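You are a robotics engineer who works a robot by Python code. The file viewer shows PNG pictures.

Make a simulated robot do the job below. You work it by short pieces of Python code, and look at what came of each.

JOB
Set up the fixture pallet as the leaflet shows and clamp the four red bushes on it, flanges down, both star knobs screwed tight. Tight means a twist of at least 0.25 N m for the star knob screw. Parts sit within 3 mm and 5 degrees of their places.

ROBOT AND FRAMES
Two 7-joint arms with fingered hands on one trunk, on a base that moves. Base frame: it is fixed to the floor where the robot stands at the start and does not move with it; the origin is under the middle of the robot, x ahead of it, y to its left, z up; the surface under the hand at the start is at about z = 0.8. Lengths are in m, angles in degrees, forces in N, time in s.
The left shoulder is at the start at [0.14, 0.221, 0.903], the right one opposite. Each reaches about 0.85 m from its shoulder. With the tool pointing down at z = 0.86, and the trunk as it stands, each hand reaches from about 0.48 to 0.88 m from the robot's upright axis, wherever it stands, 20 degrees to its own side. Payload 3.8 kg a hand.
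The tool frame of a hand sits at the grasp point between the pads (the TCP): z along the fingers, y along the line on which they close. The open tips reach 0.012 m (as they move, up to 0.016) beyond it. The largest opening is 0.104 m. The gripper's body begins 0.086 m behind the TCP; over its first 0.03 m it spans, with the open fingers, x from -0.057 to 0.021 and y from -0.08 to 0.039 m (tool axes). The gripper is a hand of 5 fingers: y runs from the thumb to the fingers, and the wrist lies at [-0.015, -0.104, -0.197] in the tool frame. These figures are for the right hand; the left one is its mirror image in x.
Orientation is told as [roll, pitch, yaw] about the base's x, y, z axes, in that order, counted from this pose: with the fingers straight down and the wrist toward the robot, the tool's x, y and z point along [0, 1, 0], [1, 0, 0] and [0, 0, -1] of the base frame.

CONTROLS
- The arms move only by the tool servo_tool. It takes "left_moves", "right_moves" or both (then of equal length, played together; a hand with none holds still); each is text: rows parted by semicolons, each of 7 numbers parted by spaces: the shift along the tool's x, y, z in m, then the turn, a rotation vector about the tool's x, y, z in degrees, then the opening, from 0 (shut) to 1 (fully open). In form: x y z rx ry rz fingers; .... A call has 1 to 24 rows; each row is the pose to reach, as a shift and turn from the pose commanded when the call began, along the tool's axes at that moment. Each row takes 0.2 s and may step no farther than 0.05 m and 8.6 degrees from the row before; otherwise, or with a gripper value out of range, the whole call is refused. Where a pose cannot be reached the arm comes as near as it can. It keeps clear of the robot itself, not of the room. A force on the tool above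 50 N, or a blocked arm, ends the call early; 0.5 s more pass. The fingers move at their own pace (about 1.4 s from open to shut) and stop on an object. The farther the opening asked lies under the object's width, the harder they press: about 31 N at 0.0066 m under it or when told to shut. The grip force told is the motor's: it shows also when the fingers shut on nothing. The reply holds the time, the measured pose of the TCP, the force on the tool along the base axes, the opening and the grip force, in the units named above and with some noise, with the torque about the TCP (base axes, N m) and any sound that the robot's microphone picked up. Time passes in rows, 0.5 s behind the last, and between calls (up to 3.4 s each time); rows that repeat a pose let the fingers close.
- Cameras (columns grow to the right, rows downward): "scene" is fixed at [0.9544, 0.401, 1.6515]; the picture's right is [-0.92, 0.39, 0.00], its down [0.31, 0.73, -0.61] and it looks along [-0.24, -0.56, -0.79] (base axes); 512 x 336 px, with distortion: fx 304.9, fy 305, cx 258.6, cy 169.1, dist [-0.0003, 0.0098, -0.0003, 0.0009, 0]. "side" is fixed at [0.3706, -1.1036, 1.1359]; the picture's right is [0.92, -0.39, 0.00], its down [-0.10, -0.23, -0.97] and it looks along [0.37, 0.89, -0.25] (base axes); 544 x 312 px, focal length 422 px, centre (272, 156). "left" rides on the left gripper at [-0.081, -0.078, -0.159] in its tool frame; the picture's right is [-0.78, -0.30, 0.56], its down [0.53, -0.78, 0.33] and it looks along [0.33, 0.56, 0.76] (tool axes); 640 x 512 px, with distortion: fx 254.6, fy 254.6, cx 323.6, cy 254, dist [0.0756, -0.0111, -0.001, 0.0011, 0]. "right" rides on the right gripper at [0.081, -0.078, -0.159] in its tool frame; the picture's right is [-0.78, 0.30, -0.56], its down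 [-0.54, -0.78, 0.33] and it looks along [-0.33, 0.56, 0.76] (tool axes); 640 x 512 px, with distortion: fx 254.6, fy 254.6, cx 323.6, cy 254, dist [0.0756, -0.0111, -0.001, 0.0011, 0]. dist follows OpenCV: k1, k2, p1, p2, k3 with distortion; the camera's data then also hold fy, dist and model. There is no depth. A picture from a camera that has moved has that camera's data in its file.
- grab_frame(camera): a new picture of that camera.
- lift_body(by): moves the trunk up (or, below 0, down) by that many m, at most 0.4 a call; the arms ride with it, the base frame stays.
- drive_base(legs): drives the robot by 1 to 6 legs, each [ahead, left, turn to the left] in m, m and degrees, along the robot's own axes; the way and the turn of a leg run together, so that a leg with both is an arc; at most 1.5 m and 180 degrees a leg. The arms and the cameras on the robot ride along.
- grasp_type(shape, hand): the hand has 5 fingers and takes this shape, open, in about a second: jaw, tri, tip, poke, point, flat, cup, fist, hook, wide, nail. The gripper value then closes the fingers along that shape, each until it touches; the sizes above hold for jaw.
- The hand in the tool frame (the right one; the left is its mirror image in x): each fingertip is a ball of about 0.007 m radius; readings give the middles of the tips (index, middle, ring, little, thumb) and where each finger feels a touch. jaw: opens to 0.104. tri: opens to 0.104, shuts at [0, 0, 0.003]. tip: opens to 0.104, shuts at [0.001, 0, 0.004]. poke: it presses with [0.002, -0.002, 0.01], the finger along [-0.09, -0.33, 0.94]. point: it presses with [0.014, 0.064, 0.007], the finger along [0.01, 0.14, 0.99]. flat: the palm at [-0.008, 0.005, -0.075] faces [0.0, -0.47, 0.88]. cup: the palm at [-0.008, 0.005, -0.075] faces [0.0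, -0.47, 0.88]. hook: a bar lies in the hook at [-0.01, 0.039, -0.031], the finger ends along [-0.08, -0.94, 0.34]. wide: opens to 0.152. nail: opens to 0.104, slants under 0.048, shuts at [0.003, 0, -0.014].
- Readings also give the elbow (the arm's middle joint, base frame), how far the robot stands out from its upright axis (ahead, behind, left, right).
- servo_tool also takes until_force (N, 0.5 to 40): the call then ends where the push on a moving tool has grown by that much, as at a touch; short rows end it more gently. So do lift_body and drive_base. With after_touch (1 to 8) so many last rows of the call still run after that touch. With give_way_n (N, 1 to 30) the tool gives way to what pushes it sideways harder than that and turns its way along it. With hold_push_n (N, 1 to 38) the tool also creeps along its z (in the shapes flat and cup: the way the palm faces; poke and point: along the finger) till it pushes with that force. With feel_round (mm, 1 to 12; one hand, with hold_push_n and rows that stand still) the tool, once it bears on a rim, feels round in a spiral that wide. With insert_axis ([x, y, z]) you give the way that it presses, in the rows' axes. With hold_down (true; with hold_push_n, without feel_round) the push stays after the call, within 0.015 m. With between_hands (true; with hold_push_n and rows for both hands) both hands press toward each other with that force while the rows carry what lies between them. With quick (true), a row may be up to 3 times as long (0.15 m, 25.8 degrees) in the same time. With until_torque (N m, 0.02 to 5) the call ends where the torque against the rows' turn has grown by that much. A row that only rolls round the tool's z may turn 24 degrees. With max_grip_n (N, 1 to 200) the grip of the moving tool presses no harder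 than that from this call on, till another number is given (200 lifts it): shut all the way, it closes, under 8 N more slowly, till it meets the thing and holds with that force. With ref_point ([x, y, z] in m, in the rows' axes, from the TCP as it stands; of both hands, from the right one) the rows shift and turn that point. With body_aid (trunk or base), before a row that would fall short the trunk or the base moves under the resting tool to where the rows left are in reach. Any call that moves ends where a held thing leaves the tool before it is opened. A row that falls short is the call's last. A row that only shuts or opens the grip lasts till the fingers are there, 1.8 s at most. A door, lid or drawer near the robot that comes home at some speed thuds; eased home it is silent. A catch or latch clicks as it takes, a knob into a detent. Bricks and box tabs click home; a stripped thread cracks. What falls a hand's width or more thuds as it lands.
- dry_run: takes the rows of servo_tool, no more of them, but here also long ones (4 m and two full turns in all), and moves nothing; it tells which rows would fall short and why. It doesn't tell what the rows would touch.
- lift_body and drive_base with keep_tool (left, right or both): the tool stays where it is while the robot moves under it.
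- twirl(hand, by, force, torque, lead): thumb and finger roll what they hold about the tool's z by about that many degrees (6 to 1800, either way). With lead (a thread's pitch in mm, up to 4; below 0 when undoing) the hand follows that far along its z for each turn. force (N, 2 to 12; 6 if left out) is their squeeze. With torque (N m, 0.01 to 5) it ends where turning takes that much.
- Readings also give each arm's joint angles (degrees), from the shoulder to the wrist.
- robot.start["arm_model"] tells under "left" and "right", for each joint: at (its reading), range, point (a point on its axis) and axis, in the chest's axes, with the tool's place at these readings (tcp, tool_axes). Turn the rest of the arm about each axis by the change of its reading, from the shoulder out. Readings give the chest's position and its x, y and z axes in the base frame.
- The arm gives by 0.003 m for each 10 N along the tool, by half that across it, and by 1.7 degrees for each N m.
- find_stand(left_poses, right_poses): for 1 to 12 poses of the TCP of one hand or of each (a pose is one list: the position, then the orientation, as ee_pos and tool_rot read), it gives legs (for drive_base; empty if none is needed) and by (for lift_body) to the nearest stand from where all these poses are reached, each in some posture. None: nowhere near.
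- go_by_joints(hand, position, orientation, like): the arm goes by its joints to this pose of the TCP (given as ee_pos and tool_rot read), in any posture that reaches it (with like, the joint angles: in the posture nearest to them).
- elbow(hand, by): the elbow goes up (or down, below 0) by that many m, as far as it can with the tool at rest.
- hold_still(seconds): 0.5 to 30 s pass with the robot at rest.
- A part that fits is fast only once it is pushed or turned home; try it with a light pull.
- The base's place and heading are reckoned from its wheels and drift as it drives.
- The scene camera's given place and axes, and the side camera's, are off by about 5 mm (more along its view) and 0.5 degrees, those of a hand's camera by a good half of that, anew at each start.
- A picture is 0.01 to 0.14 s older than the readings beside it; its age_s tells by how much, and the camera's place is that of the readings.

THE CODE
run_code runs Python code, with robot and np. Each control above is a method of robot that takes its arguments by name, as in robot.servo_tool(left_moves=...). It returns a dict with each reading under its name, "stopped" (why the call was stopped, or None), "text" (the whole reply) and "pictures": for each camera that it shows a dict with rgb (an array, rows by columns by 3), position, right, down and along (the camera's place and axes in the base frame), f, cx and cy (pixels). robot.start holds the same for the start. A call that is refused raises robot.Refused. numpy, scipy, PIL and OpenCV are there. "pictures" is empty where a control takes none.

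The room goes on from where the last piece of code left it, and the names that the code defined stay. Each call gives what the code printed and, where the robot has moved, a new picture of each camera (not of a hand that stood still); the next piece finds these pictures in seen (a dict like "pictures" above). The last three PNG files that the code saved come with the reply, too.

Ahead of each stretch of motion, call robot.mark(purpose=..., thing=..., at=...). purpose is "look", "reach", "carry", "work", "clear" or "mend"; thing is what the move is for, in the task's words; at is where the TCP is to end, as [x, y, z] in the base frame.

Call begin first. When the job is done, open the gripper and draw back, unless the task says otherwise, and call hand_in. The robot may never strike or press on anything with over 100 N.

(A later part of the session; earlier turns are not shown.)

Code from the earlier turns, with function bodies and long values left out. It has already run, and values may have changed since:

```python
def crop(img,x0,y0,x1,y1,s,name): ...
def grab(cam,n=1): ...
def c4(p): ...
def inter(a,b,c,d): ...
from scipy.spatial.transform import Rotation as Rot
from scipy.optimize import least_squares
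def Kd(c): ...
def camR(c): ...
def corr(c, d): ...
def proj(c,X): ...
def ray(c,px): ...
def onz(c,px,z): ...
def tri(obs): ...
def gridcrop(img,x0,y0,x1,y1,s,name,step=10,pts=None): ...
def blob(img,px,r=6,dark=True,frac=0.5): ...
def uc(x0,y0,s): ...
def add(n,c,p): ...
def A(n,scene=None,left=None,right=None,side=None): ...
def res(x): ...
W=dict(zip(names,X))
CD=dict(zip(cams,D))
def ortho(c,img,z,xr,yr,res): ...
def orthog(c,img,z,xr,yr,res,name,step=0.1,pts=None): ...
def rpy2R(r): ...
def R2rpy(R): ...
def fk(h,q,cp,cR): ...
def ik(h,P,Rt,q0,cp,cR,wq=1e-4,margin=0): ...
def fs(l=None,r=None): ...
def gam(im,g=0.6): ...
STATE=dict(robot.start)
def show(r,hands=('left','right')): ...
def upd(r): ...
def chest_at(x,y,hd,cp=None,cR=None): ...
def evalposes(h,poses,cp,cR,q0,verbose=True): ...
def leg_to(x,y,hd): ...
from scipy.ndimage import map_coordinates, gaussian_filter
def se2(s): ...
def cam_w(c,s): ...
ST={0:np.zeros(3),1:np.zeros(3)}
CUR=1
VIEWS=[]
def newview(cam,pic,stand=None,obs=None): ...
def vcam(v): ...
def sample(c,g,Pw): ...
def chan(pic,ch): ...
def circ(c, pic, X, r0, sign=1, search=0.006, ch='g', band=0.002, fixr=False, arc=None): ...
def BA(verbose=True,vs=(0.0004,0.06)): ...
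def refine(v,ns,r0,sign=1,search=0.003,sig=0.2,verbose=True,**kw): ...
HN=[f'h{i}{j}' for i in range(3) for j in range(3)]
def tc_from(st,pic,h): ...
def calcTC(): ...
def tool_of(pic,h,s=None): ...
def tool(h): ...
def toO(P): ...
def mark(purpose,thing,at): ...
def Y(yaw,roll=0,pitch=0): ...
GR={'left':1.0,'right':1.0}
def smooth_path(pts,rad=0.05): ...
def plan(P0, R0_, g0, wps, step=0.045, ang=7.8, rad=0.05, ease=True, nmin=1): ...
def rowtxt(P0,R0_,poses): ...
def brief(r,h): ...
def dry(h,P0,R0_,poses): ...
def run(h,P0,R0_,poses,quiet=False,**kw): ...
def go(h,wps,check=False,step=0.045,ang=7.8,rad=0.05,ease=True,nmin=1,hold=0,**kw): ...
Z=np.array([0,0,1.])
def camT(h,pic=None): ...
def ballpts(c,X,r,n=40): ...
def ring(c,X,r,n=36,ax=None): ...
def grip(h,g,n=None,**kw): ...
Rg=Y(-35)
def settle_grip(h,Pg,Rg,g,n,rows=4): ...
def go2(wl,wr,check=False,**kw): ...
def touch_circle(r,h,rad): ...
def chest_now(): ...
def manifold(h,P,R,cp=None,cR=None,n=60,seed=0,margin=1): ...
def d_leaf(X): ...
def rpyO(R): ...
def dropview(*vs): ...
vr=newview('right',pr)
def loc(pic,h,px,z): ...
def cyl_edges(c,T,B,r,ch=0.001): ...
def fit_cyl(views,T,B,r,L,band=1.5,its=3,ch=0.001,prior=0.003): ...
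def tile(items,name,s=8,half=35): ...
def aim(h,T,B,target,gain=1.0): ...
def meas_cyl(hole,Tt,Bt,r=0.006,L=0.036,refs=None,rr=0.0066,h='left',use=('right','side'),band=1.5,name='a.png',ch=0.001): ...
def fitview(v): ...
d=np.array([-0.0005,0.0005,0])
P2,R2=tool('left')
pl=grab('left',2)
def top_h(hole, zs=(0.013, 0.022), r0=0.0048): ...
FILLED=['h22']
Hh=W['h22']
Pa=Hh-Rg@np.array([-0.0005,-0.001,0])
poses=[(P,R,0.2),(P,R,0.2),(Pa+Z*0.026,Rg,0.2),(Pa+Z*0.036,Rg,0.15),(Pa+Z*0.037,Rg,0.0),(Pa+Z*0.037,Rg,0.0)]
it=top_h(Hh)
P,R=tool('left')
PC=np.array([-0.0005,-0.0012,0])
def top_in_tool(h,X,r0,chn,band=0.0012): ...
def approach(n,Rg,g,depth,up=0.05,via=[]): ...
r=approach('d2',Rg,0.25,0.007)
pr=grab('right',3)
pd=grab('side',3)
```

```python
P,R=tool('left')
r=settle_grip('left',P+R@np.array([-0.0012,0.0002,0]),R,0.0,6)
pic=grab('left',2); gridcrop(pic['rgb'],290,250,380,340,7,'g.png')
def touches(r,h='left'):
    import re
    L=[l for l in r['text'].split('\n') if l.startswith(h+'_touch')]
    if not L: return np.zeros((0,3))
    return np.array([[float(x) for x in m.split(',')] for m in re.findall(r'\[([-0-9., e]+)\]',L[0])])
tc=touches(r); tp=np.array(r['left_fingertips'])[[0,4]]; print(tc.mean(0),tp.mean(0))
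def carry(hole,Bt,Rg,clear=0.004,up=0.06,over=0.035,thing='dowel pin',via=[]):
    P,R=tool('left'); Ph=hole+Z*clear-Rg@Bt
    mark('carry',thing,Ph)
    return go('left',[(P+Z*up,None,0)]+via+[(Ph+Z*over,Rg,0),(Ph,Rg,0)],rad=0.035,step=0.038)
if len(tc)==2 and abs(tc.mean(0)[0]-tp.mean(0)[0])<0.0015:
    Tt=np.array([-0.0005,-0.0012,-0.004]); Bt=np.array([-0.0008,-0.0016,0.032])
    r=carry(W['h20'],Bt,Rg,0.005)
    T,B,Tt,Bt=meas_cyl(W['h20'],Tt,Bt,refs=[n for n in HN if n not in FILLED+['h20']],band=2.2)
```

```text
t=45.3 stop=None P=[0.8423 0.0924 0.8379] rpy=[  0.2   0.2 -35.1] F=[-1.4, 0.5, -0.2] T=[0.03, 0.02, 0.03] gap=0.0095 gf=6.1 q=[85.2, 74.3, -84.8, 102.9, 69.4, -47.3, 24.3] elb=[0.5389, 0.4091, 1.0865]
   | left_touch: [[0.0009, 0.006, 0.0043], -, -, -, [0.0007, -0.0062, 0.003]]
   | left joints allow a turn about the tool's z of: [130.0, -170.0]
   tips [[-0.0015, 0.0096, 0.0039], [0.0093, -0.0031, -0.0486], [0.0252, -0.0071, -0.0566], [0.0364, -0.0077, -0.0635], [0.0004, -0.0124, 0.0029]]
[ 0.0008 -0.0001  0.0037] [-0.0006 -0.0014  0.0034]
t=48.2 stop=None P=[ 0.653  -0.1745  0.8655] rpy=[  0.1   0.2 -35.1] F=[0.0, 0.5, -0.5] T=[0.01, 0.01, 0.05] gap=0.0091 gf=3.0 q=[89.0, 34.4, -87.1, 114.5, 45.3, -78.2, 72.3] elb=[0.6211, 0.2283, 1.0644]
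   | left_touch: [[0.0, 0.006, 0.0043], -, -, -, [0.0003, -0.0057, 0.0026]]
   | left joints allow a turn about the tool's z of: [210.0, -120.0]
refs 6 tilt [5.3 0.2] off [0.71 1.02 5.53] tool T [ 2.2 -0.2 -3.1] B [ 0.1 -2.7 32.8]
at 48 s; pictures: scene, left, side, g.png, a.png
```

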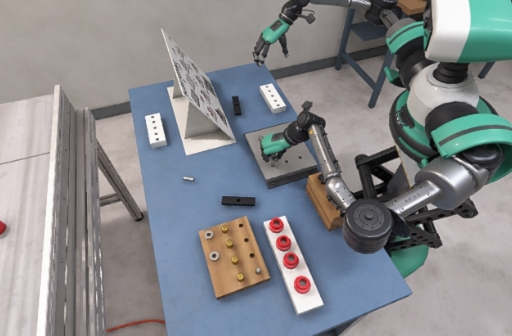

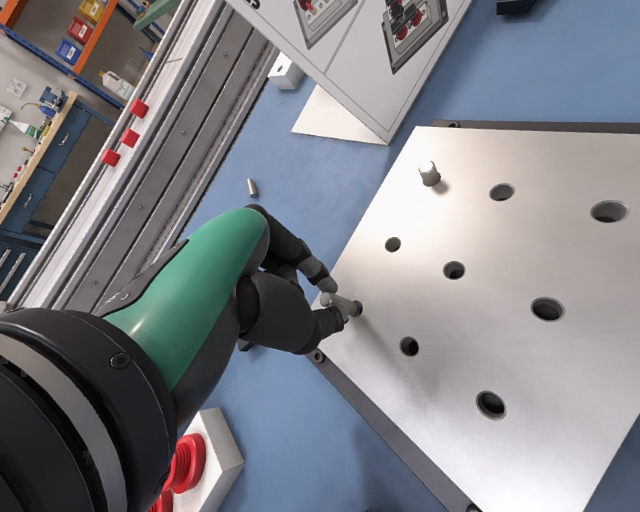

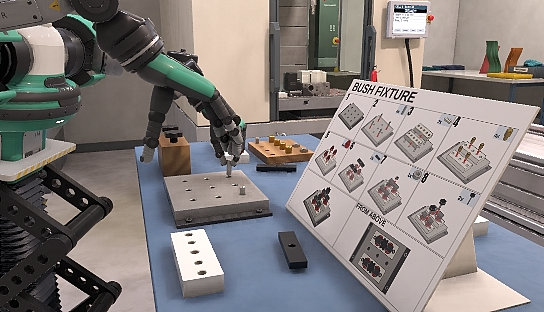

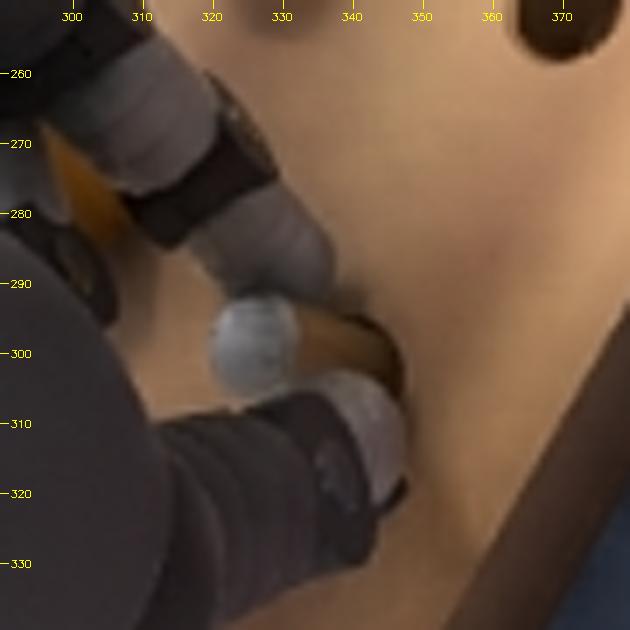

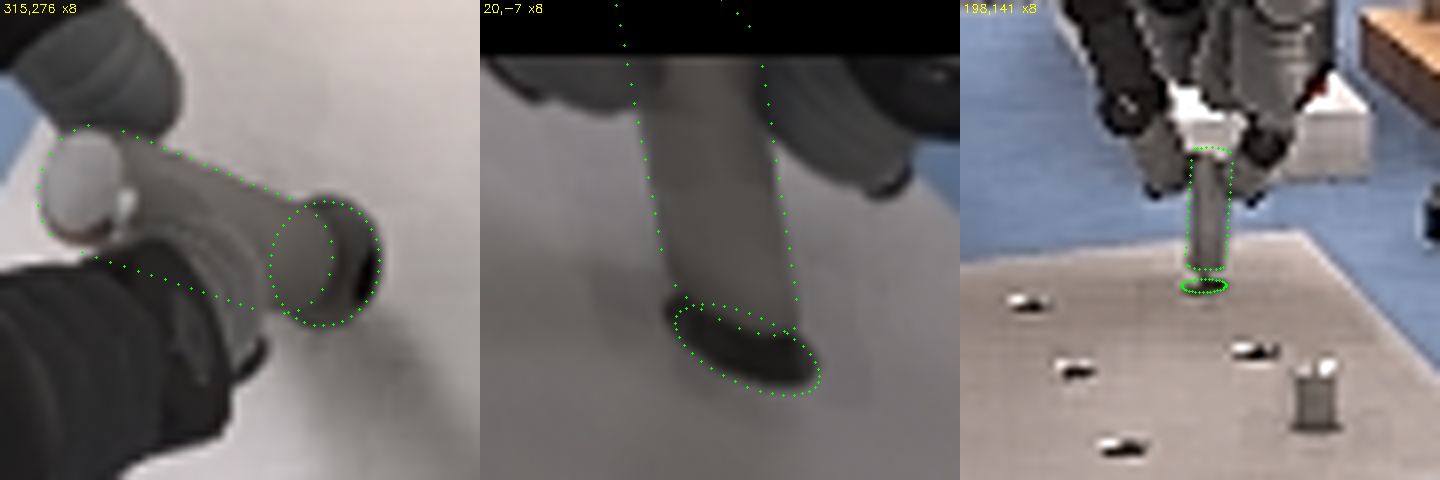

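```python
def fit_cyl2(views,P,R,Tt,Bt,r,L,tc=None,band=1.8,its=3,ch=0.001,zsig=0.0004):
    def mk(x): ax=np.r_[x[3:5],-1]; ax/=np.linalg.norm(ax); return P+R@(x[:3]+ax*L/2),P+R@(x[:3]-ax*L/2)
    ax=(Tt-Bt); x=np.r_[(Tt+Bt)/2,-ax[:2]/ax[2]]; x00=x.copy()
    for it in range(its):
        tg=[]
        for c,pic in views:
            uv,n=cyl_edges(c,*mk(x),r,ch); o=np.arange(-band,band+.01,0.1); Q=uv[:,None]+n[:,None]*o[None,:,None]
            I=np.stack([map_coordinates(pic['f32'][...,k],[Q[...,1],Q[...,0]],order=3,prefilter=False,mode='nearest') for k in range(3)],-1)
            Hh_,Ww=pic['rgb'].shape[:2]; ins=(uv[:,0]>4)&(uv[:,1]>4)&(uv[:,0]<Ww-4)&(uv[:,1]<Hh_-4)
            g=np.linalg.norm(np.gradient(I,axis=1),axis=2)*10; k=g.argmax(1); w=g.max(1); ok=(k>0)&(k<len(o)-1)&(w>6)&ins
            tg.append((uv+n*o[k][:,None],n,np.clip(w/25,0,1)*ok*(1 if Ww==640 and c is views[0][0] else 0.5)))
        def f(x):
            e=[w*((cyl_edges(c,*mk(x),r,ch)[0]-q)*n).sum(1) for (c,_),(q,n,w) in zip(views,tg)]; e=np.concatenate(e); e=np.sign(e)*0.3*np.sqrt(np.log1p((e/0.3)**2))
            pr=[(x-x00)/np.r_[0.002,0.002,zsig,0.05,0.05]*0.6]
            if tc is not None: pr.append((x[:2]+x[3:5]*(x[2]-tc[2])-tc[:2])/0.0006*0.6)
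            return np.concatenate([e]+pr)
        x=least_squares(f,x,x_scale=[1e-3]*3+[0.05]*2).x
    return mk(x)
def meas_cyl(hole,Tt,Bt,refs,r=0.006,L=0.036,rr=0.0066,h='left',use=('right','side'),band=1.8,name='a.png',ch=0.001,tc=None):
    pl=grab(h,3); vl=newview(h,pl); refine(vl,refs,rr,verbose=False); fitview(vl); cl=vcam(vl)
    P,R=tool_of(pl,h); Rc=camR(cl); ct=camT(h); Rv=Rc@camR(ct).T; Pv=cl['position']-Rv@ct['position']   # tool pose as the camera sees it
    views=[(cl,pl)]
    if 'right' in use: views.append((vcam(vr),grab('right',3)))
    if 'side' in use: views.append((vcam(VIEWS[1]),grab('side',3)))
    T,B=fit_cyl2(views,Pv,Rv,Tt,Bt,r,L,tc,band=band,ch=ch)
    print('refs',len(vl['obs']),'dP',np.round((Pv-P)*1000,1),'tilt',np.round(np.degrees((T-B)[:2]/L),1),'off',np.round((B-hole)*1000,2),'tool T',np.round(Rv.T@(T-Pv)*1000,1),'B',np.round(Rv.T@(B-Pv)*1000,1))
    tile([(p,np.vstack([cyl_edges(c,T,B,r,ch)[0],ring(c,hole,rr)])) for c,p in views],name,s=8,half=30)
    return T,B,Rv.T@(T-Pv),Rv.T@(B-Pv)
dropview(VIEWS[-1])
T,B,Tt,Bt=meas_cyl(W['h20'],np.array([0,0,-0.0043]),np.array([0,-0.002,0.0317]),[n for n in HN if n not in FILLED+['h20']],tc=touches(r).mean(0))
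```

```text
refs 5 dP [-0.   0.5 -0.2] tilt [ 4.4 -0.3] off [0.61 0.98 6.09] tool T [ 1.1 -0.2 -3.9] B [-0.4 -2.4 32. ]
at 48 s; pictures: a.png
```

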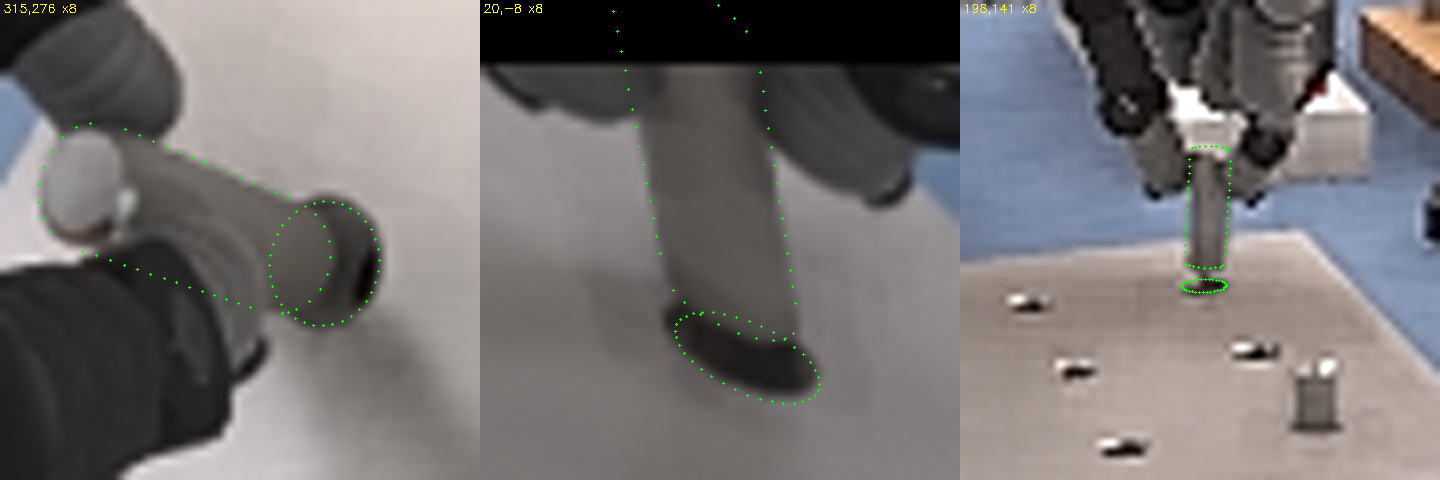

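```python
def insert(T,B,hole,depth,gain=0.7,f=6,h='left',thing='dowel pin',extra=0.004):
    P,R=tool(h); Pn,Rn=aim(h,T,B,hole,gain); z0=B[2]-hole[2]
    mark('work',thing,Pn-Z*depth)
    zs=[max(z0-0.002,0.002),0.001]+list(-np.arange(0.001,depth+extra+1e-6,0.003))
    r=run(h,P,R,[(Pn+Z*z,Rn,GR[h]) for z in zs],until_force=f)
    P2,R2=tool(h); print('depth mm',np.round((Pn-P2)*1000,1),'tips',r[h+'_fingertips'][0],r[h+'_fingertips'][4]); return r,(Pn-P2)[2]
r,dp=insert(T,B,W['h20'],0.018)
pl=grab('left',2); pr=grab('right',2); pd=grab('side',2)
tile([(p,np.vstack([ring(c,W['h20']+Z*z,0.006) for z in (0,0.017)])) for c,p in ((cam_w(corr(pl,CD['left']),ST[CUR]),pl),(vcam(vr),pr),(vcam(VIEWS[1]),pd))],'a.png',s=8,half=30)
```

```text
t=50.5 stop=None P=[ 0.6494 -0.1763  0.8403] rpy=[  1.5  -2.8 -34.8] F=[-0.1, 0.0, 3.4] T=[0.03, 0.03, 0.01] gap=0.0094 gf=3.1 q=[86.3, 33.5, -89.9, 115.3, 37.5, -77.8, 75.7] elb=[0.6197, 0.2275, 1.0511]
   | left_touch: [[0.0011, 0.0054, 0.0039], -, -, -, [-0.0013, -0.0089, 0.0073]]
   | left joints allow a turn about the tool's z of: [220.0, -110.0]
depth mm [ 1.2  0.9 19.2] tips [-0.001, 0.0102, 0.0039] [-0.0008, -0.0121, 0.0018]
at 50 s; pictures: scene, left, side, a.png
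```

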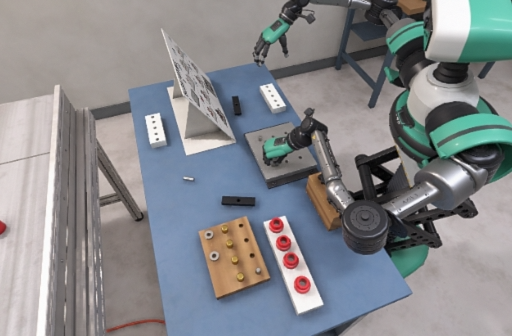

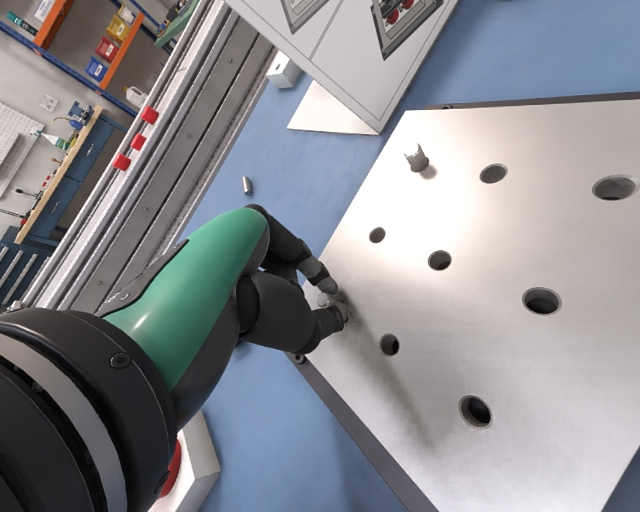

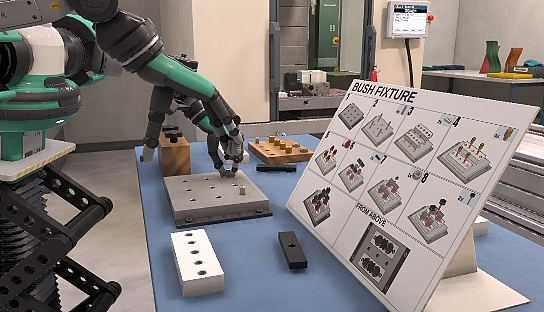

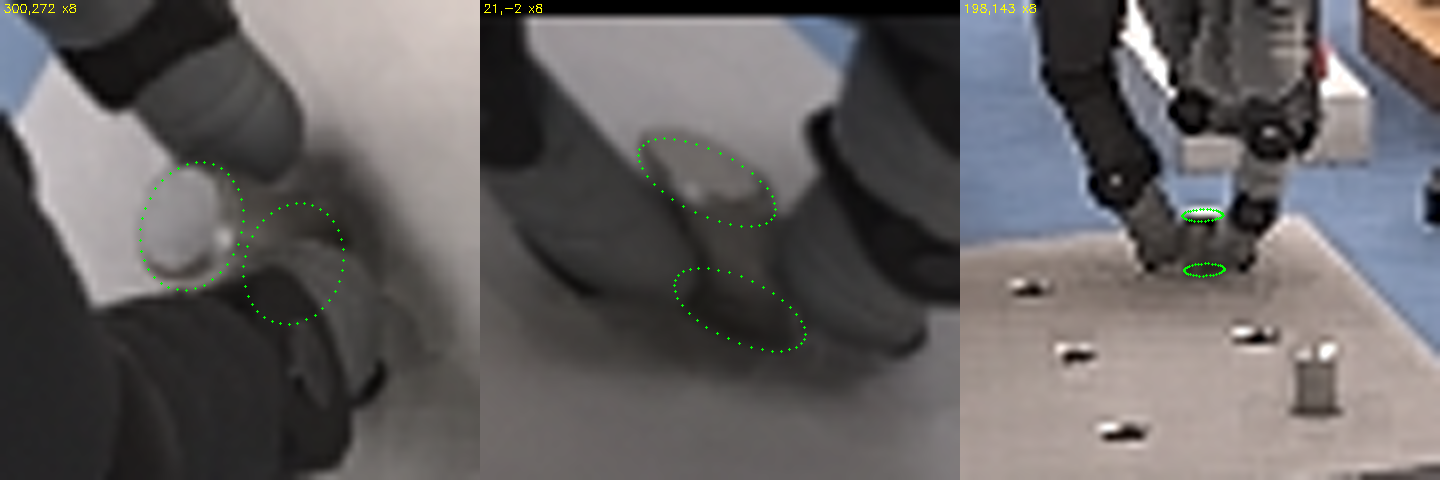

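```python
FILLED.append('h20')
def release_to(h,gopen,wps,up=0.03,hold=1,check=False,rad=0.04,step=0.045,**kw):
    P,R=tool(h); poses=[(P+Z*0.0005,R,gopen)]*(hold+0)+[(P+Z*0.003,R,gopen)]
    poses+=plan(P+Z*0.003,R,gopen,[(P+Z*up,R,gopen)]+wps,step=step,rad=rad)
    if check: print(len(poses),dry(h,P,R,poses)); return
    return run(h,P,R,poses,**kw)
def pg(n,Rg,depth): return W[n]-Rg@PC+Z*(-depth+0.0034)
Pg=pg('d3',Rg,0.0065)
mark('reach','dowel pin',Pg)
r=release_to('left',0.24,[(Pg+Z*0.075,Rg,0.25),(Pg+Z*0.002,Rg,0.25)],up=0.075)
X=top_in_tool('left',W['d3'],0.0049,(0,0,1))
```

```text
t=54.6 stop=None P=[0.8472 0.1428 0.8389] rpy=[  0.1   0.1 -35. ] F=[-0.2, 0.7, 0.0] T=[-0.02, 0.01, 0.0] gap=0.0237 gf=0.1 q=[79.4, 79.9, -79.7, 101.4, 75.1, -44.8, 15.0] elb=[0.5155, 0.43, 1.0903]
   | left joints allow a turn about the tool's z of: [150.0, -170.0]
top in tool [-2.28 -3.32 -2.91] vs map [-0.91 -1.29  0.  ] r 4.68 med 0.19 ok 1.00
at 55 s; pictures: scene, left, side, g.png
```

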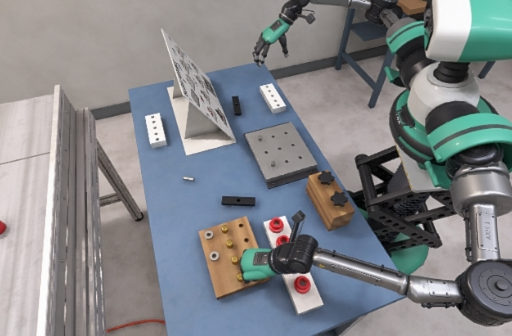

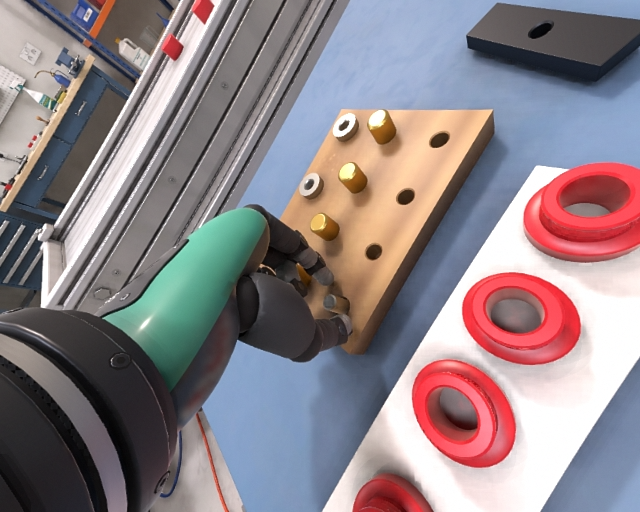

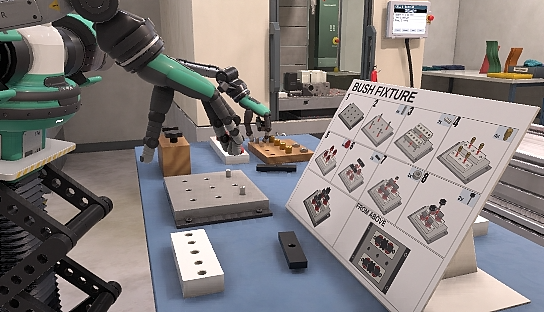

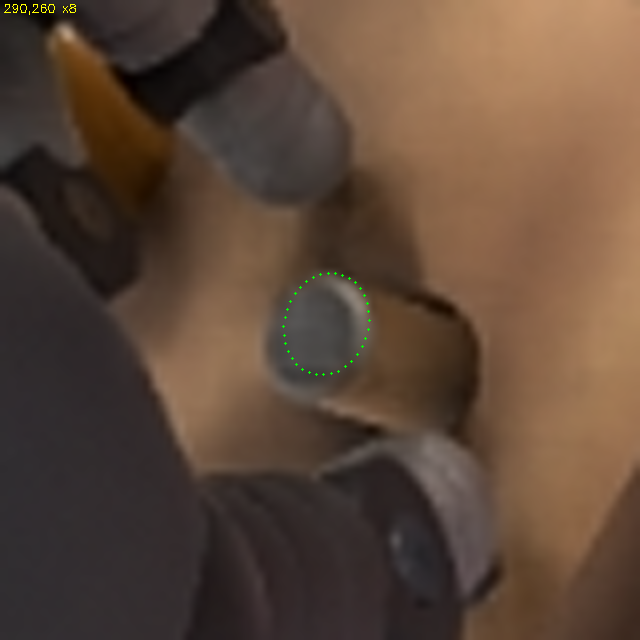

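```python
P,R=tool('left')
r=settle_grip('left',P+R@np.array([-0.0008,-0.0023,0.0]),R,0.0,6)
zt=tool('left')[0][2]-W['d3'][2]
pic=grab('left',2); gridcrop(pic['rgb'],290,250,380,340,7,'g.png')
tc=touches(r); tp=np.array(r['left_fingertips'])[[0,4]]; print(tc.mean(0),tp.mean(0),zt)
Rp=Y(-35,1.2,-2.2)
if len(tc)==2 and abs(tc.mean(0)[0]-tp.mean(0)[0])<0.0017:
    Tt=np.array([0,-0.0005,zt]); Bt=np.array([-0.0006,-0.0022,zt+0.036])
    r=carry(W['h02'],Bt,Rp,0.005,over=0.045,up=0.075)
    T,B,Tt,Bt=meas_cyl(W['h02'],Tt,Bt,[n for n in HN if n not in FILLED+['h02']],tc=touches(r).mean(0))
```

```text
t=56.2 stop=None P=[0.8439 0.1423 0.8391] rpy=[  0.2   0.2 -35. ] F=[-0.2, 0.0, -0.4] T=[0.03, 0.01, 0.03] gap=0.004 gf=6.5 q=[79.2, 80.4, -79.7, 102.2, 74.9, -44.7, 15.4] elb=[0.5153, 0.4299, 1.0939]
   | left_touch: [[0.0, 0.0071, 0.0041], -, -, -, [0.0, -0.005, 0.0039]]
   | left joints allow a turn about the tool's z of: [160.0, -170.0]
   tips [[-0.0009, 0.0114, 0.0042], [0.0094, -0.0026, -0.0521], [0.0238, -0.0076, -0.0601], [0.0346, -0.008, -0.0672], [-0.0002, -0.0104, 0.0031]]
[0.     0.0011 0.004 ] [-0.0006  0.0005  0.0036] -0.0026732120459910247
t=60.3 stop=None P=[ 0.5385 -0.2943  0.8663] rpy=[  1.1  -2.3 -35.2] F=[0.5, -0.5, -0.1] T=[-0.01, 0.0, 0.01] gap=0.0032 gf=5.8 q=[90.4, 4.5, -91.2, 101.9, 40.7, -88.6, 86.4] elb=[0.5996, 0.0808, 1.0633]
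   | left_touch: [[-0.0011, 0.0071, 0.004], -, -, -, [0.0005, -0.0047, 0.0041]]
   | left joints allow a turn about the tool's z of: [160.0, -80.0]
refs 1 dP [-0.3 -0.7 -0.4] tilt [ 1.8 -0.9] off [ 0.07 -0.07  5.62] tool T [ 0.3  1.6 -2.8] B [-0.6 -1.1 33.1]
at 60 s; pictures: scene, left, side, g.png, a.png
```

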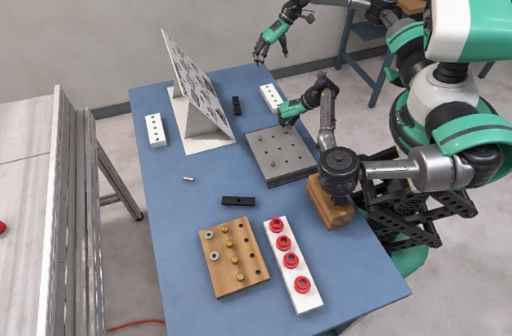

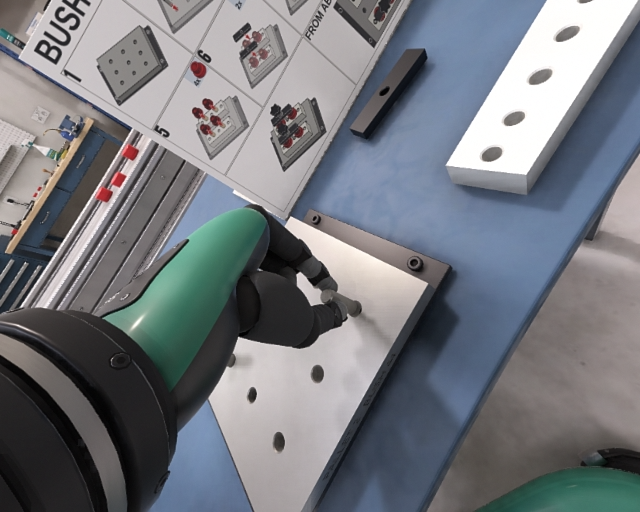

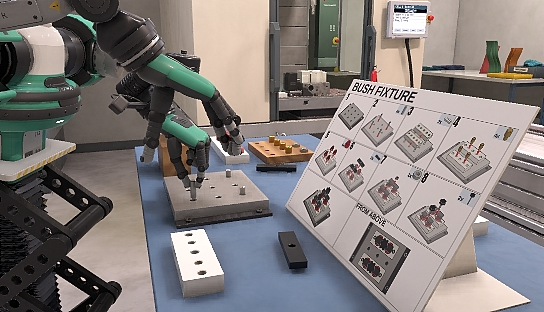

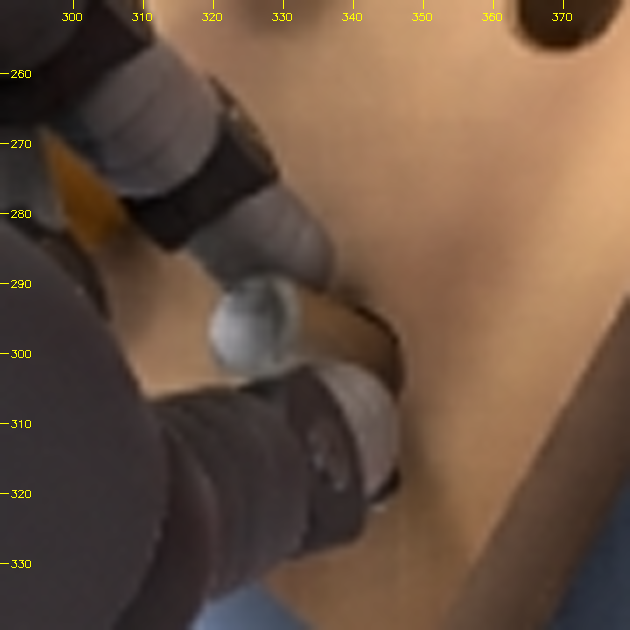

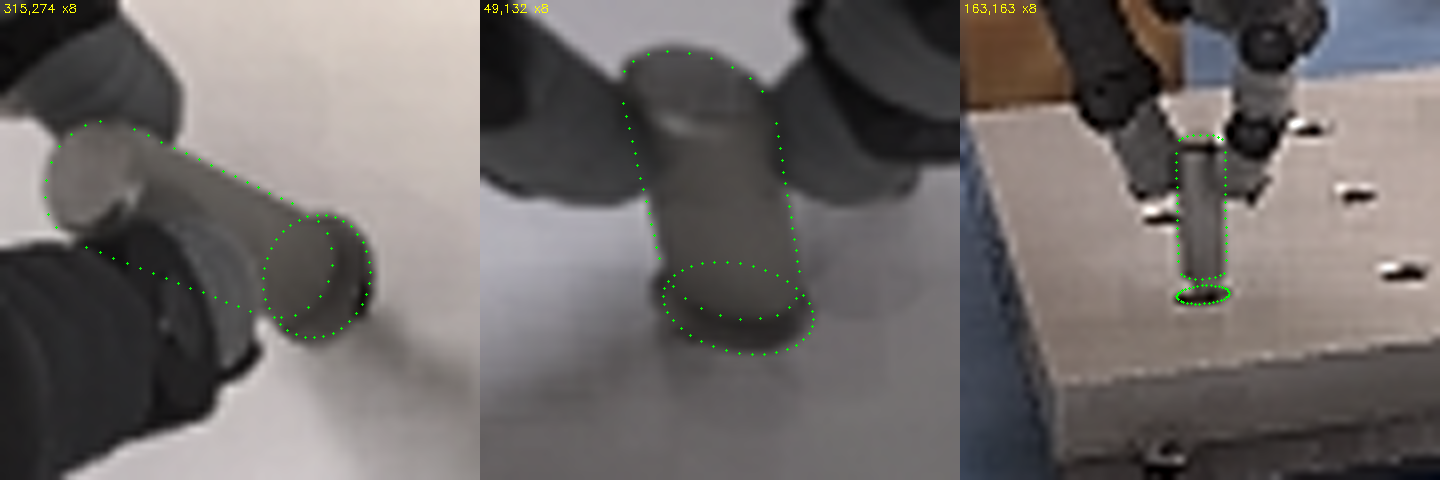

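```python
v=VIEWS[-1]; refine(v,[f'rA{i}' for i in range(5)]+['barB','h01','h00','h10'],0.0065)
r,dp=insert(T,B,W['h02']+np.array([-0.0003,0.0003,0]),0.018,gain=0.4,extra=0.003)
pl=grab('left',2); pr=grab('right',2); pd=grab('side',2)
tile([(p,np.vstack([ring(c,W['h02']+Z*z,0.006) for z in (0,0.017)])) for c,p in ((cam_w(corr(pl,CD['left']),ST[CUR]),pl),(vcam(vr),pr),(vcam(VIEWS[1]),pd))],'a.png',s=8,half=30)
```

```text
left rA0 [-0.3   0.44] r 6.32 med 0.05 ok 1.00 True
left rA1 [-0.51  0.47] r 6.09 med 0.05 ok 1.00 True
left rA2 [-0.4   0.41] r 6.36 med 0.05 ok 1.00 True
left rA3 [-0.19  0.29] r 6.06 med 0.10 ok 1.00 True
left barB [ 0.36 -0.63] r 6.38 med 0.09 ok 0.81 True
left h01 [0.06 0.1 ] r 6.91 med 0.05 ok 1.00 True
left h00 [-0.46 -0.51] r 6.48 med 0.23 ok 1.00 False
left h10 [ 0.01 -0.16] r 6.70 med 0.19 ok 1.00 False
t=62.4 stop=None P=[ 0.5393 -0.2925  0.8408] rpy=[  1.2  -2.8 -35.2] F=[-1.3, -0.4, -0.7] T=[0.02, 0.02, 0.01] gap=0.0041 gf=6.7 q=[88.3, 4.8, -93.4, 101.7, 37.6, -87.1, 87.7] elb=[0.5971, 0.0816, 1.0538]
   | left_touch: [[-0.0003, 0.0068, 0.0038], -, -, -, [-0.0012, -0.0052, 0.004]]
   | left joints allow a turn about the tool's z of: [170.0, -80.0]
depth mm [-1.6 -1.3 19.8] tips [-0.0013, 0.0115, 0.0042] [-0.0002, -0.0102, 0.0045]
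at 62 s; pictures: scene, left, side, a.png
```

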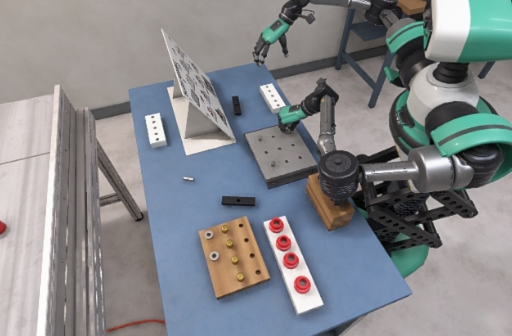

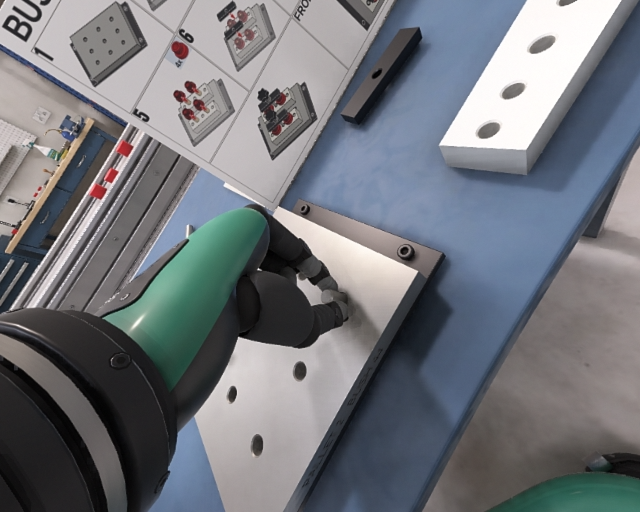

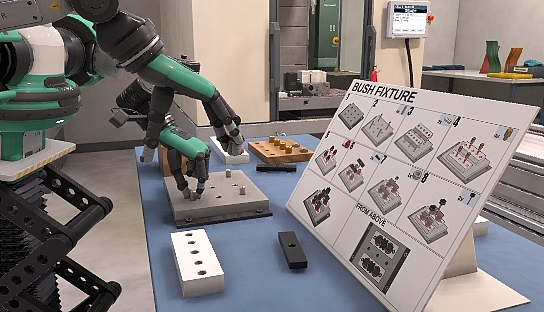

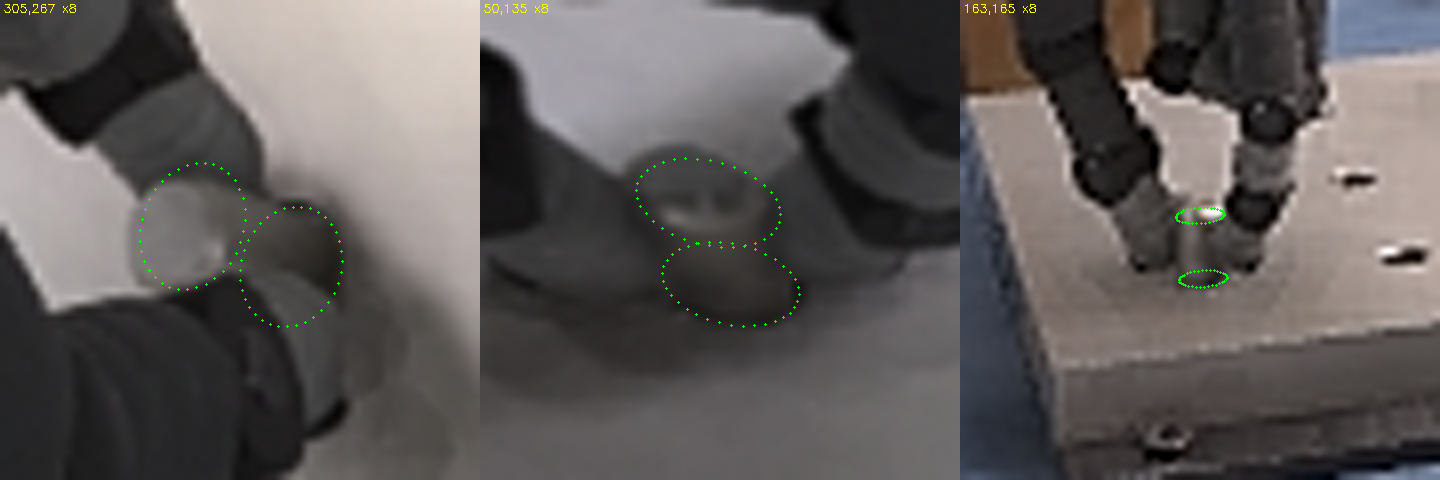

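```python
FILLED.append('h02'); BA()
def chest_lift(by,stand=None):
    # by: from the present height; interpolated between the two heights seen
    t=(0.17+by)/0.17; x=0.1045+(0.0227-0.1045)*t; z=0.922+(1.119-0.922)*t; pit=27.6+(10.34-27.6)*t
    cR=Rot.from_euler('y',pit,degrees=True).as_matrix(); cp=np.array([x,0,z])
    if stand is None:
        x0,y0,h0=STATE['robot x, y, heading']; Rs,tt=se2(ST[CUR]); p=Rs@np.array([x0,y0,0])+tt; stand=(p[0],p[1],h0+np.degrees(ST[CUR][2]))
    return chest_at(*stand,cp=cp,cR=cR)
def Ty(a): return Rot.from_euler('y',a,degrees=True).as_matrix()
Dc=np.array([0.931,-0.251,0.807]); ang=-31; a_=np.array([np.cos(np.radians(ang)),np.sin(np.radians(ang)),0])
Rpick=Y(ang-90)@Ty(45); print(Rpick[:,2],Rpick.T@a_)
Ppick=Dc-a_*0.010+Z*0.004
qL=np.array(STATE['left_joint angles'])
for by,stand in [(0,None),(-0.06,None),(-0.1,None),(0,(0.235,0.0,-27))]:
    cp,cR=chest_lift(by,stand); print('by',by,stand)
    for nm,P_,R_ in [('pick',Ppick,Rpick)]+[(f'place{y}',W['h00']+Z*0.03,Y(y)@Ty(-45)) for y in(-60,-80,-100)]:
        q,e=ik('left',P_,R_,np.array([88,40,-85,80,70,-50,20.]),cp,cR,margin=2); pts=fk('left',q,cp,cR)[2]
        print('  ',nm,'e %.1f'%(e*1000),np.round(q),'elbow',np.round(pts[3],2),'wrist',np.round(pts[5],2),'d %.3f'%np.linalg.norm(pts[5]-pts[1]))
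```

```text
scene [ 0.   1.  -5.7] [0.02 0.49 0.58] sd [2.1 2.  1.8] [0.1  0.11 0.1 ]
side [2.9 1.7 1.9] [-0.16 -0.01 -0.06] sd [1.8 1.7 1.9] [0.07 0.09 0.11]
left [-0.4  0.7 -1.6] [-0.37 -0.22  0.24] sd [1.1 1.  1.2] [0.07 0.07 0.06]
right [0.8 0.7 1.9] [-0.14  0.03  0.24] sd [1.2 1.  1.2] [0.07 0.09 0.07]
stand 1 [0.5506 1.3144] -0.7789455328710309
left 5 rms 0.27 worst h11 0.35 d [0.15 0.03 0.4 ] [ 0.014 -0.005 -0.003]
right 12 rms 0.18 worst h11 0.38 d [ 0.32 -0.15 -0.31] [0.012 0.028 0.043]
left 6 rms 0.28 worst p0 0.43 d [ 0.42 -0.19  0.15] [ 0.016  0.046 -0.042]
left 6 rms 0.15 worst h11 0.25 d [-0.45  0.03  0.47] [ 0.042 -0.024  0.042]
left 5 rms 0.27 worst h20 0.37 d [ 0.42  0.13 -0.34] [0.032 0.058 0.08 ]
left 4 rms 0.22 worst h20 0.33 d [ 0.02  0.19 -0.46] [-0.041 -0.015  0.033]
left 5 rms 0.24 worst h10 0.46 d [-0.39  0.48 -0.11] [-0.041 -0.031 -0.015]
left 6 rms 0.11 worst barB 0.17 d [ 0.25 -0.56  0.36] [ 0.014  0.03  -0.052]
[ 0.6061 -0.3642 -0.7071] [ 0.7071 -0.      0.7071]
by 0 None
   pick e 0.0 [  83.    8.  -76.   24.  122.  -42. -124.] elbow [0.6  0.09 1.03] wrist [ 0.87 -0.09  0.96] d 0.619
   place-60 e 0.0 [ 58.  51. -65. 118.  86. -41.  31.] elbow [0.57 0.32 0.98] wrist [ 0.62 -0.    0.99] d 0.369
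   place-80 e 0.0 [ 65.  43. -69. 104. 109. -55.   2.] elbow [0.59 0.28 0.99] wrist [ 0.68 -0.04  0.99] d 0.430
   place-100 e 0.0 [ 68.  31. -68.  88. 116. -74. -16.] elbow [0.6  0.22 0.98] wrist [ 0.71 -0.09  0.99] d 0.487
by -0.06 None
   pick e 0.0 [ 91.  23. -74.  55. 104. -41. -98.] elbow [0.65 0.16 0.97] wrist [ 0.87 -0.09  0.96] d 0.577
   place-60 e 0.0 [ 54.  47. -45. 129.  80. -58.  41.] elbow [0.58 0.31 0.88] wrist [ 0.62 -0.    0.99] d 0.324
   place-80 e 0.0 [ 58.  37. -44. 114.  96. -71.  17.] elbow [0.59 0.26 0.87] wrist [ 0.68 -0.04  0.99] d 0.387
   place-100 e 0.0 [ 68.  29. -51.  99. 108. -83.  -1.] elbow [0.62 0.21 0.89] wrist [ 0.71 -0.09  0.99] d 0.447
by -0.1 None
   pick e 0.0 [ 97.  28. -71.  65.  97. -45. -87.] elbow [0.67 0.17 0.93] wrist [ 0.87 -0.09  0.96] d 0.554
   place-60 e 0.0 [ 65.  48. -44. 133.  83. -60.  49.] elbow [0.61 0.3  0.85] wrist [ 0.62 -0.    0.99] d 0.302
   place-80 e 0.0 [ 69.  39. -44. 119. 100. -71.  24.] elbow [0.63 0.26 0.85] wrist [ 0.68 -0.04  0.99] d 0.365
   place-100 e 0.0 [ 77.  31. -51. 105. 112. -83.   6.] elbow [0.64 0.21 0.86] wrist [ 0.71 -0.09  0.99] d 0.426
by 0 (0.235, 0.0, -27)
   pick e 0.0 [  86.   31.  -92.   62.  121.  -26. -104.] elbow [0.68 0.17 1.05] wrist [ 0.87 -0.09  0.96] d 0.562
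   place-60 e 0.0 [ 64.  62. -77. 130.  79. -32.  42.] elbow [0.62 0.33 1.02] wrist [ 0.62 -0.    0.99] d 0.315
   place-80 e 0.0 [ 64.  53. -72. 117. 107. -47.   7.] elbow [0.64 0.29 1.  ] wrist [ 0.68 -0.04  0.99] d 0.374
   place-100 e 0.0 [ 67.  42. -71. 103. 117. -66. -11.] elbow [0.65 0.23 0.99] wrist [ 0.71 -0.09  0.99] d 0.432
at 62 s; pictures: none, as the robot has not moved
```

```python
Phov=Ppick+Z*0.035
wps=[(np.array([0.70,-0.24,0.96]),Y(-70),0.27),(Ppick+Z*0.12-a_*0.03,Rpick,0.27),(Phov,Rpick,0.27),(Ppick,Rpick,0.27)]
release_to('left',0.24,wps,up=0.07,check=True)
print(robot.find_stand(left_poses=[[*map(float,toO(Ppick)),*rpyO(Rpick)]])['text'])
```

```text
21 every row is in reach
left fingertips at the last pose, as now bent (base frame): [[0.919, -0.244, 0.809], [0.893, -0.214, 0.86], [0.9, -0.216, 0.877], [0.904, -0.217, 0.889], [0.93, -0.226, 0.809]]
legs: [[0.075, 0.0, 0.0]]
by: -0.1
at 62 s; pictures: scene, side
```

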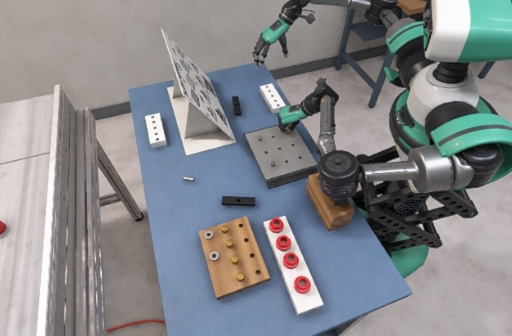

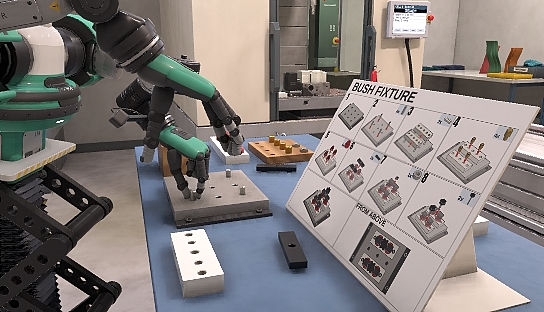

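```python
mark('mend','fallen dowel pin',Phov)
r=release_to('left',0.24,wps[:3],up=0.07); print(r['left_fingertips'],r['trunk travel left (down, up)'],r['chest position'])
pl=grab('left',4); pr=grab('right',4); psn=grab('scene',4); pd=grab('side',3)
cl=cam_w(corr(pl,CD['left']),ST[CUR]); cr=cam_w(corr(pr,CD['right']),ST[CUR])
T=Dc-a_*0.018;B=Dc+a_*0.018
tile([(p,cyl_edges(c,T,B,0.006)[0]) for c,p in ((cl,pl),(cr,pr),(vcam(VIEWS[0]),psn))],'a.png',s=7,half=36)
tile([(pr,np.vstack([ring(cr,W[n]+Z*z,0.006) for z in (0,0.017)])) for n in FILLED],'b.png',s=7,half=30)
```

```text
t=67.8 stop=None P=[ 0.9184 -0.2459  0.8456] rpy=[  45.1    0.2 -120.9] F=[0.1, -0.3, 0.5] T=[0.0, 0.0, -0.02] gap=0.0229 gf=0.1 q=[80.3, 12.4, -62.3, 36.4, 100.6, -44.5, -111.1] elb=[0.6062, 0.1266, 1.0265]
   | left joints allow a turn about the tool's z of: [10.0, -30.0]
[[0.0002, 0.0217, 0.0053], [0.0094, -0.0038, -0.0478], [0.0248, -0.0076, -0.0546], [0.0367, -0.0077, -0.062], [-0.0003, -0.0217, 0.0032]] [-0.195, 0.261] [0.2122, 0.013, 1.1202]
at 68 s; pictures: scene, left, side, a.png, b.png
```

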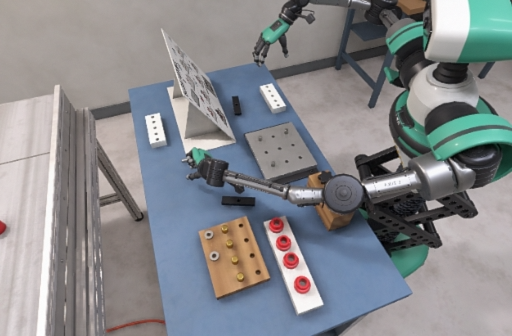

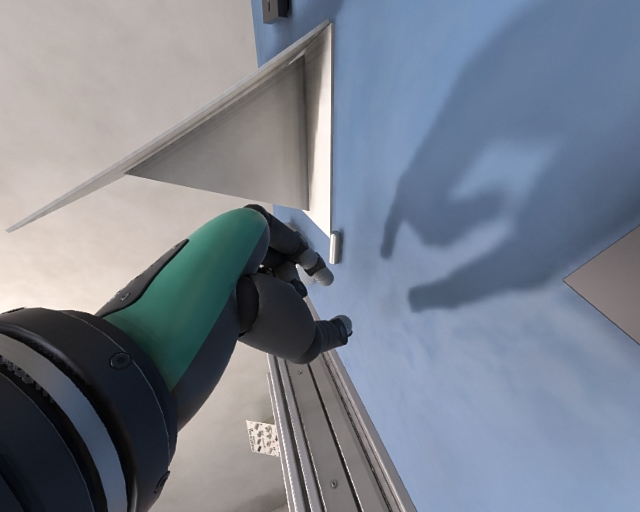

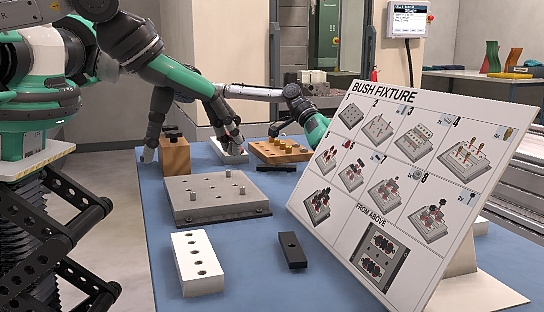

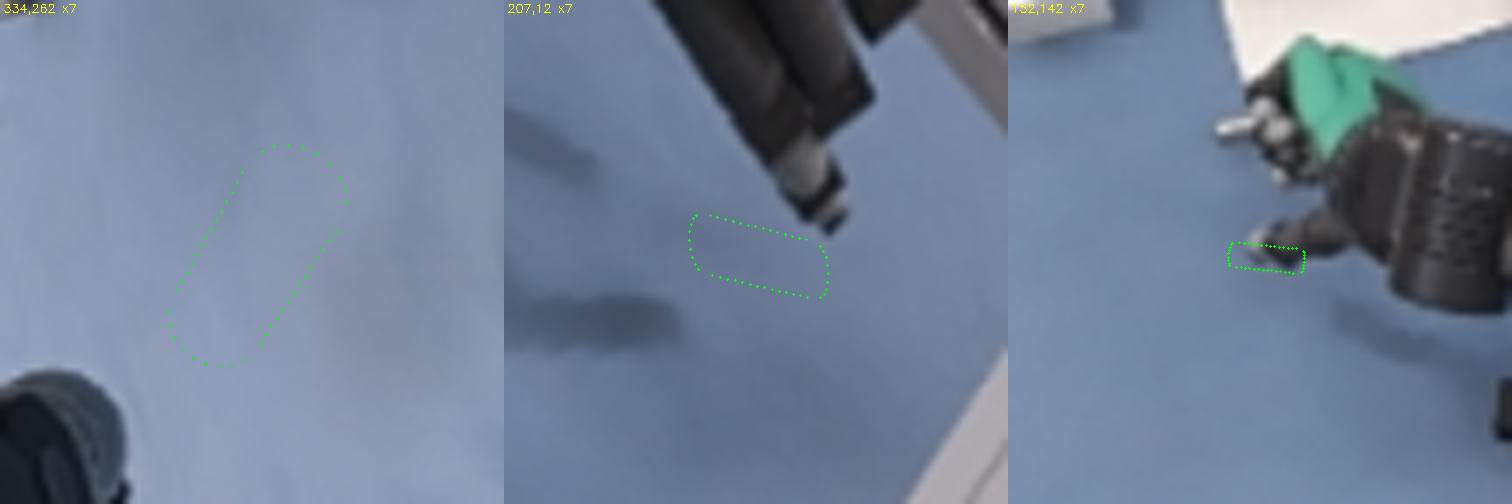

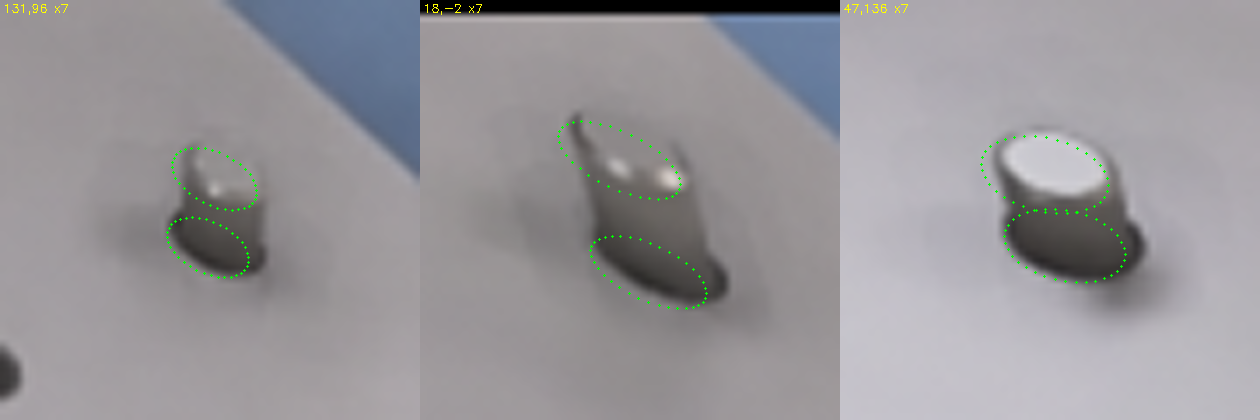

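```python
pl2=grab('left',4); psn2=grab('scene',4)
print(np.abs(pl2['f32']-pl['f32']).max(),np.abs(psn2['f32']-psn['f32']).max())
gridcrop(pl2['rgb'],270,180,380,310,8,'a.png')
gridcrop(psn2['rgb'],160,120,250,210,10,'b.png')
gridcrop(seen['scene']['rgb'],160,120,250,210,6,'c.png')
print(onz(cl,[(335,232),(335,262)],0.807))
print(r['text'])
```

```text
8.75 2.5
[[ 0.8947 -0.3276  0.807 ]
 [ 0.9297 -0.3285  0.807 ]]
time_s: 67.8
left_ee_pos: [0.9205, -0.2349, 0.8463]
left_tool_rot: [45.0, 0.3, -120.0]
left_force: [0.1, -0.3, 0.5]
left_ft_torque: [0.0, 0.0, -0.02]
left_finger_gap: 0.0229
left_gripper_force: 0.1
left_shape: tip
left_fingertips: [[0.0002, 0.0217, 0.0053], [0.0094, -0.0038, -0.0478], [0.0248, -0.0076, -0.0546], [0.0367, -0.0077, -0.062], [-0.0003, -0.0217, 0.0032]]
left_joint angles: [80.3, 12.4, -62.3, 36.4, 100.6, -44.5, -111.1]
left_elbow: [0.6062, 0.1266, 1.0265]
right_ee_pos: [0.4972, -0.521, 0.9885]
right_tool_rot: [-0.1, -0.1, 5.9]
right_force: [0.3, 0.3, 0.2]
right_ft_torque: [-0.01, 0.03, 0.01]
right_finger_gap: 0.1037
right_gripper_force: 0.0
right_shape: jaw
right_fingertips: [[0.0065, 0.0586, 0.0032], [-0.0101, 0.0583, 0.0042], [-0.028, 0.0586, -0.0003], [-0.0428, 0.0567, -0.0189], [0.0002, -0.0587, 0.0024]]
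right_joint angles: [85.5, 88.6, -63.0, 106.4, 100.4, -65.4, -12.1]
right_elbow: [0.0772, -0.4838, 1.1177]
left joints allow a turn about the tool's z of: [10.0, -30.0]
trunk travel left (down, up): [-0.195, 0.261]
robot x, y, heading: [0.1923, 0.0218, -23.2]
stands out: [0.79, 0.352, 0.333, 0.572]
chest position: [0.2122, 0.013, 1.1202]
chest axes: [[0.9035, -0.3894, -0.1791], [0.3958, 0.9183, 0.0001], [0.1644, -0.0709, 0.9838]]
at 68 s; pictures: a.png, b.png, c.png
```

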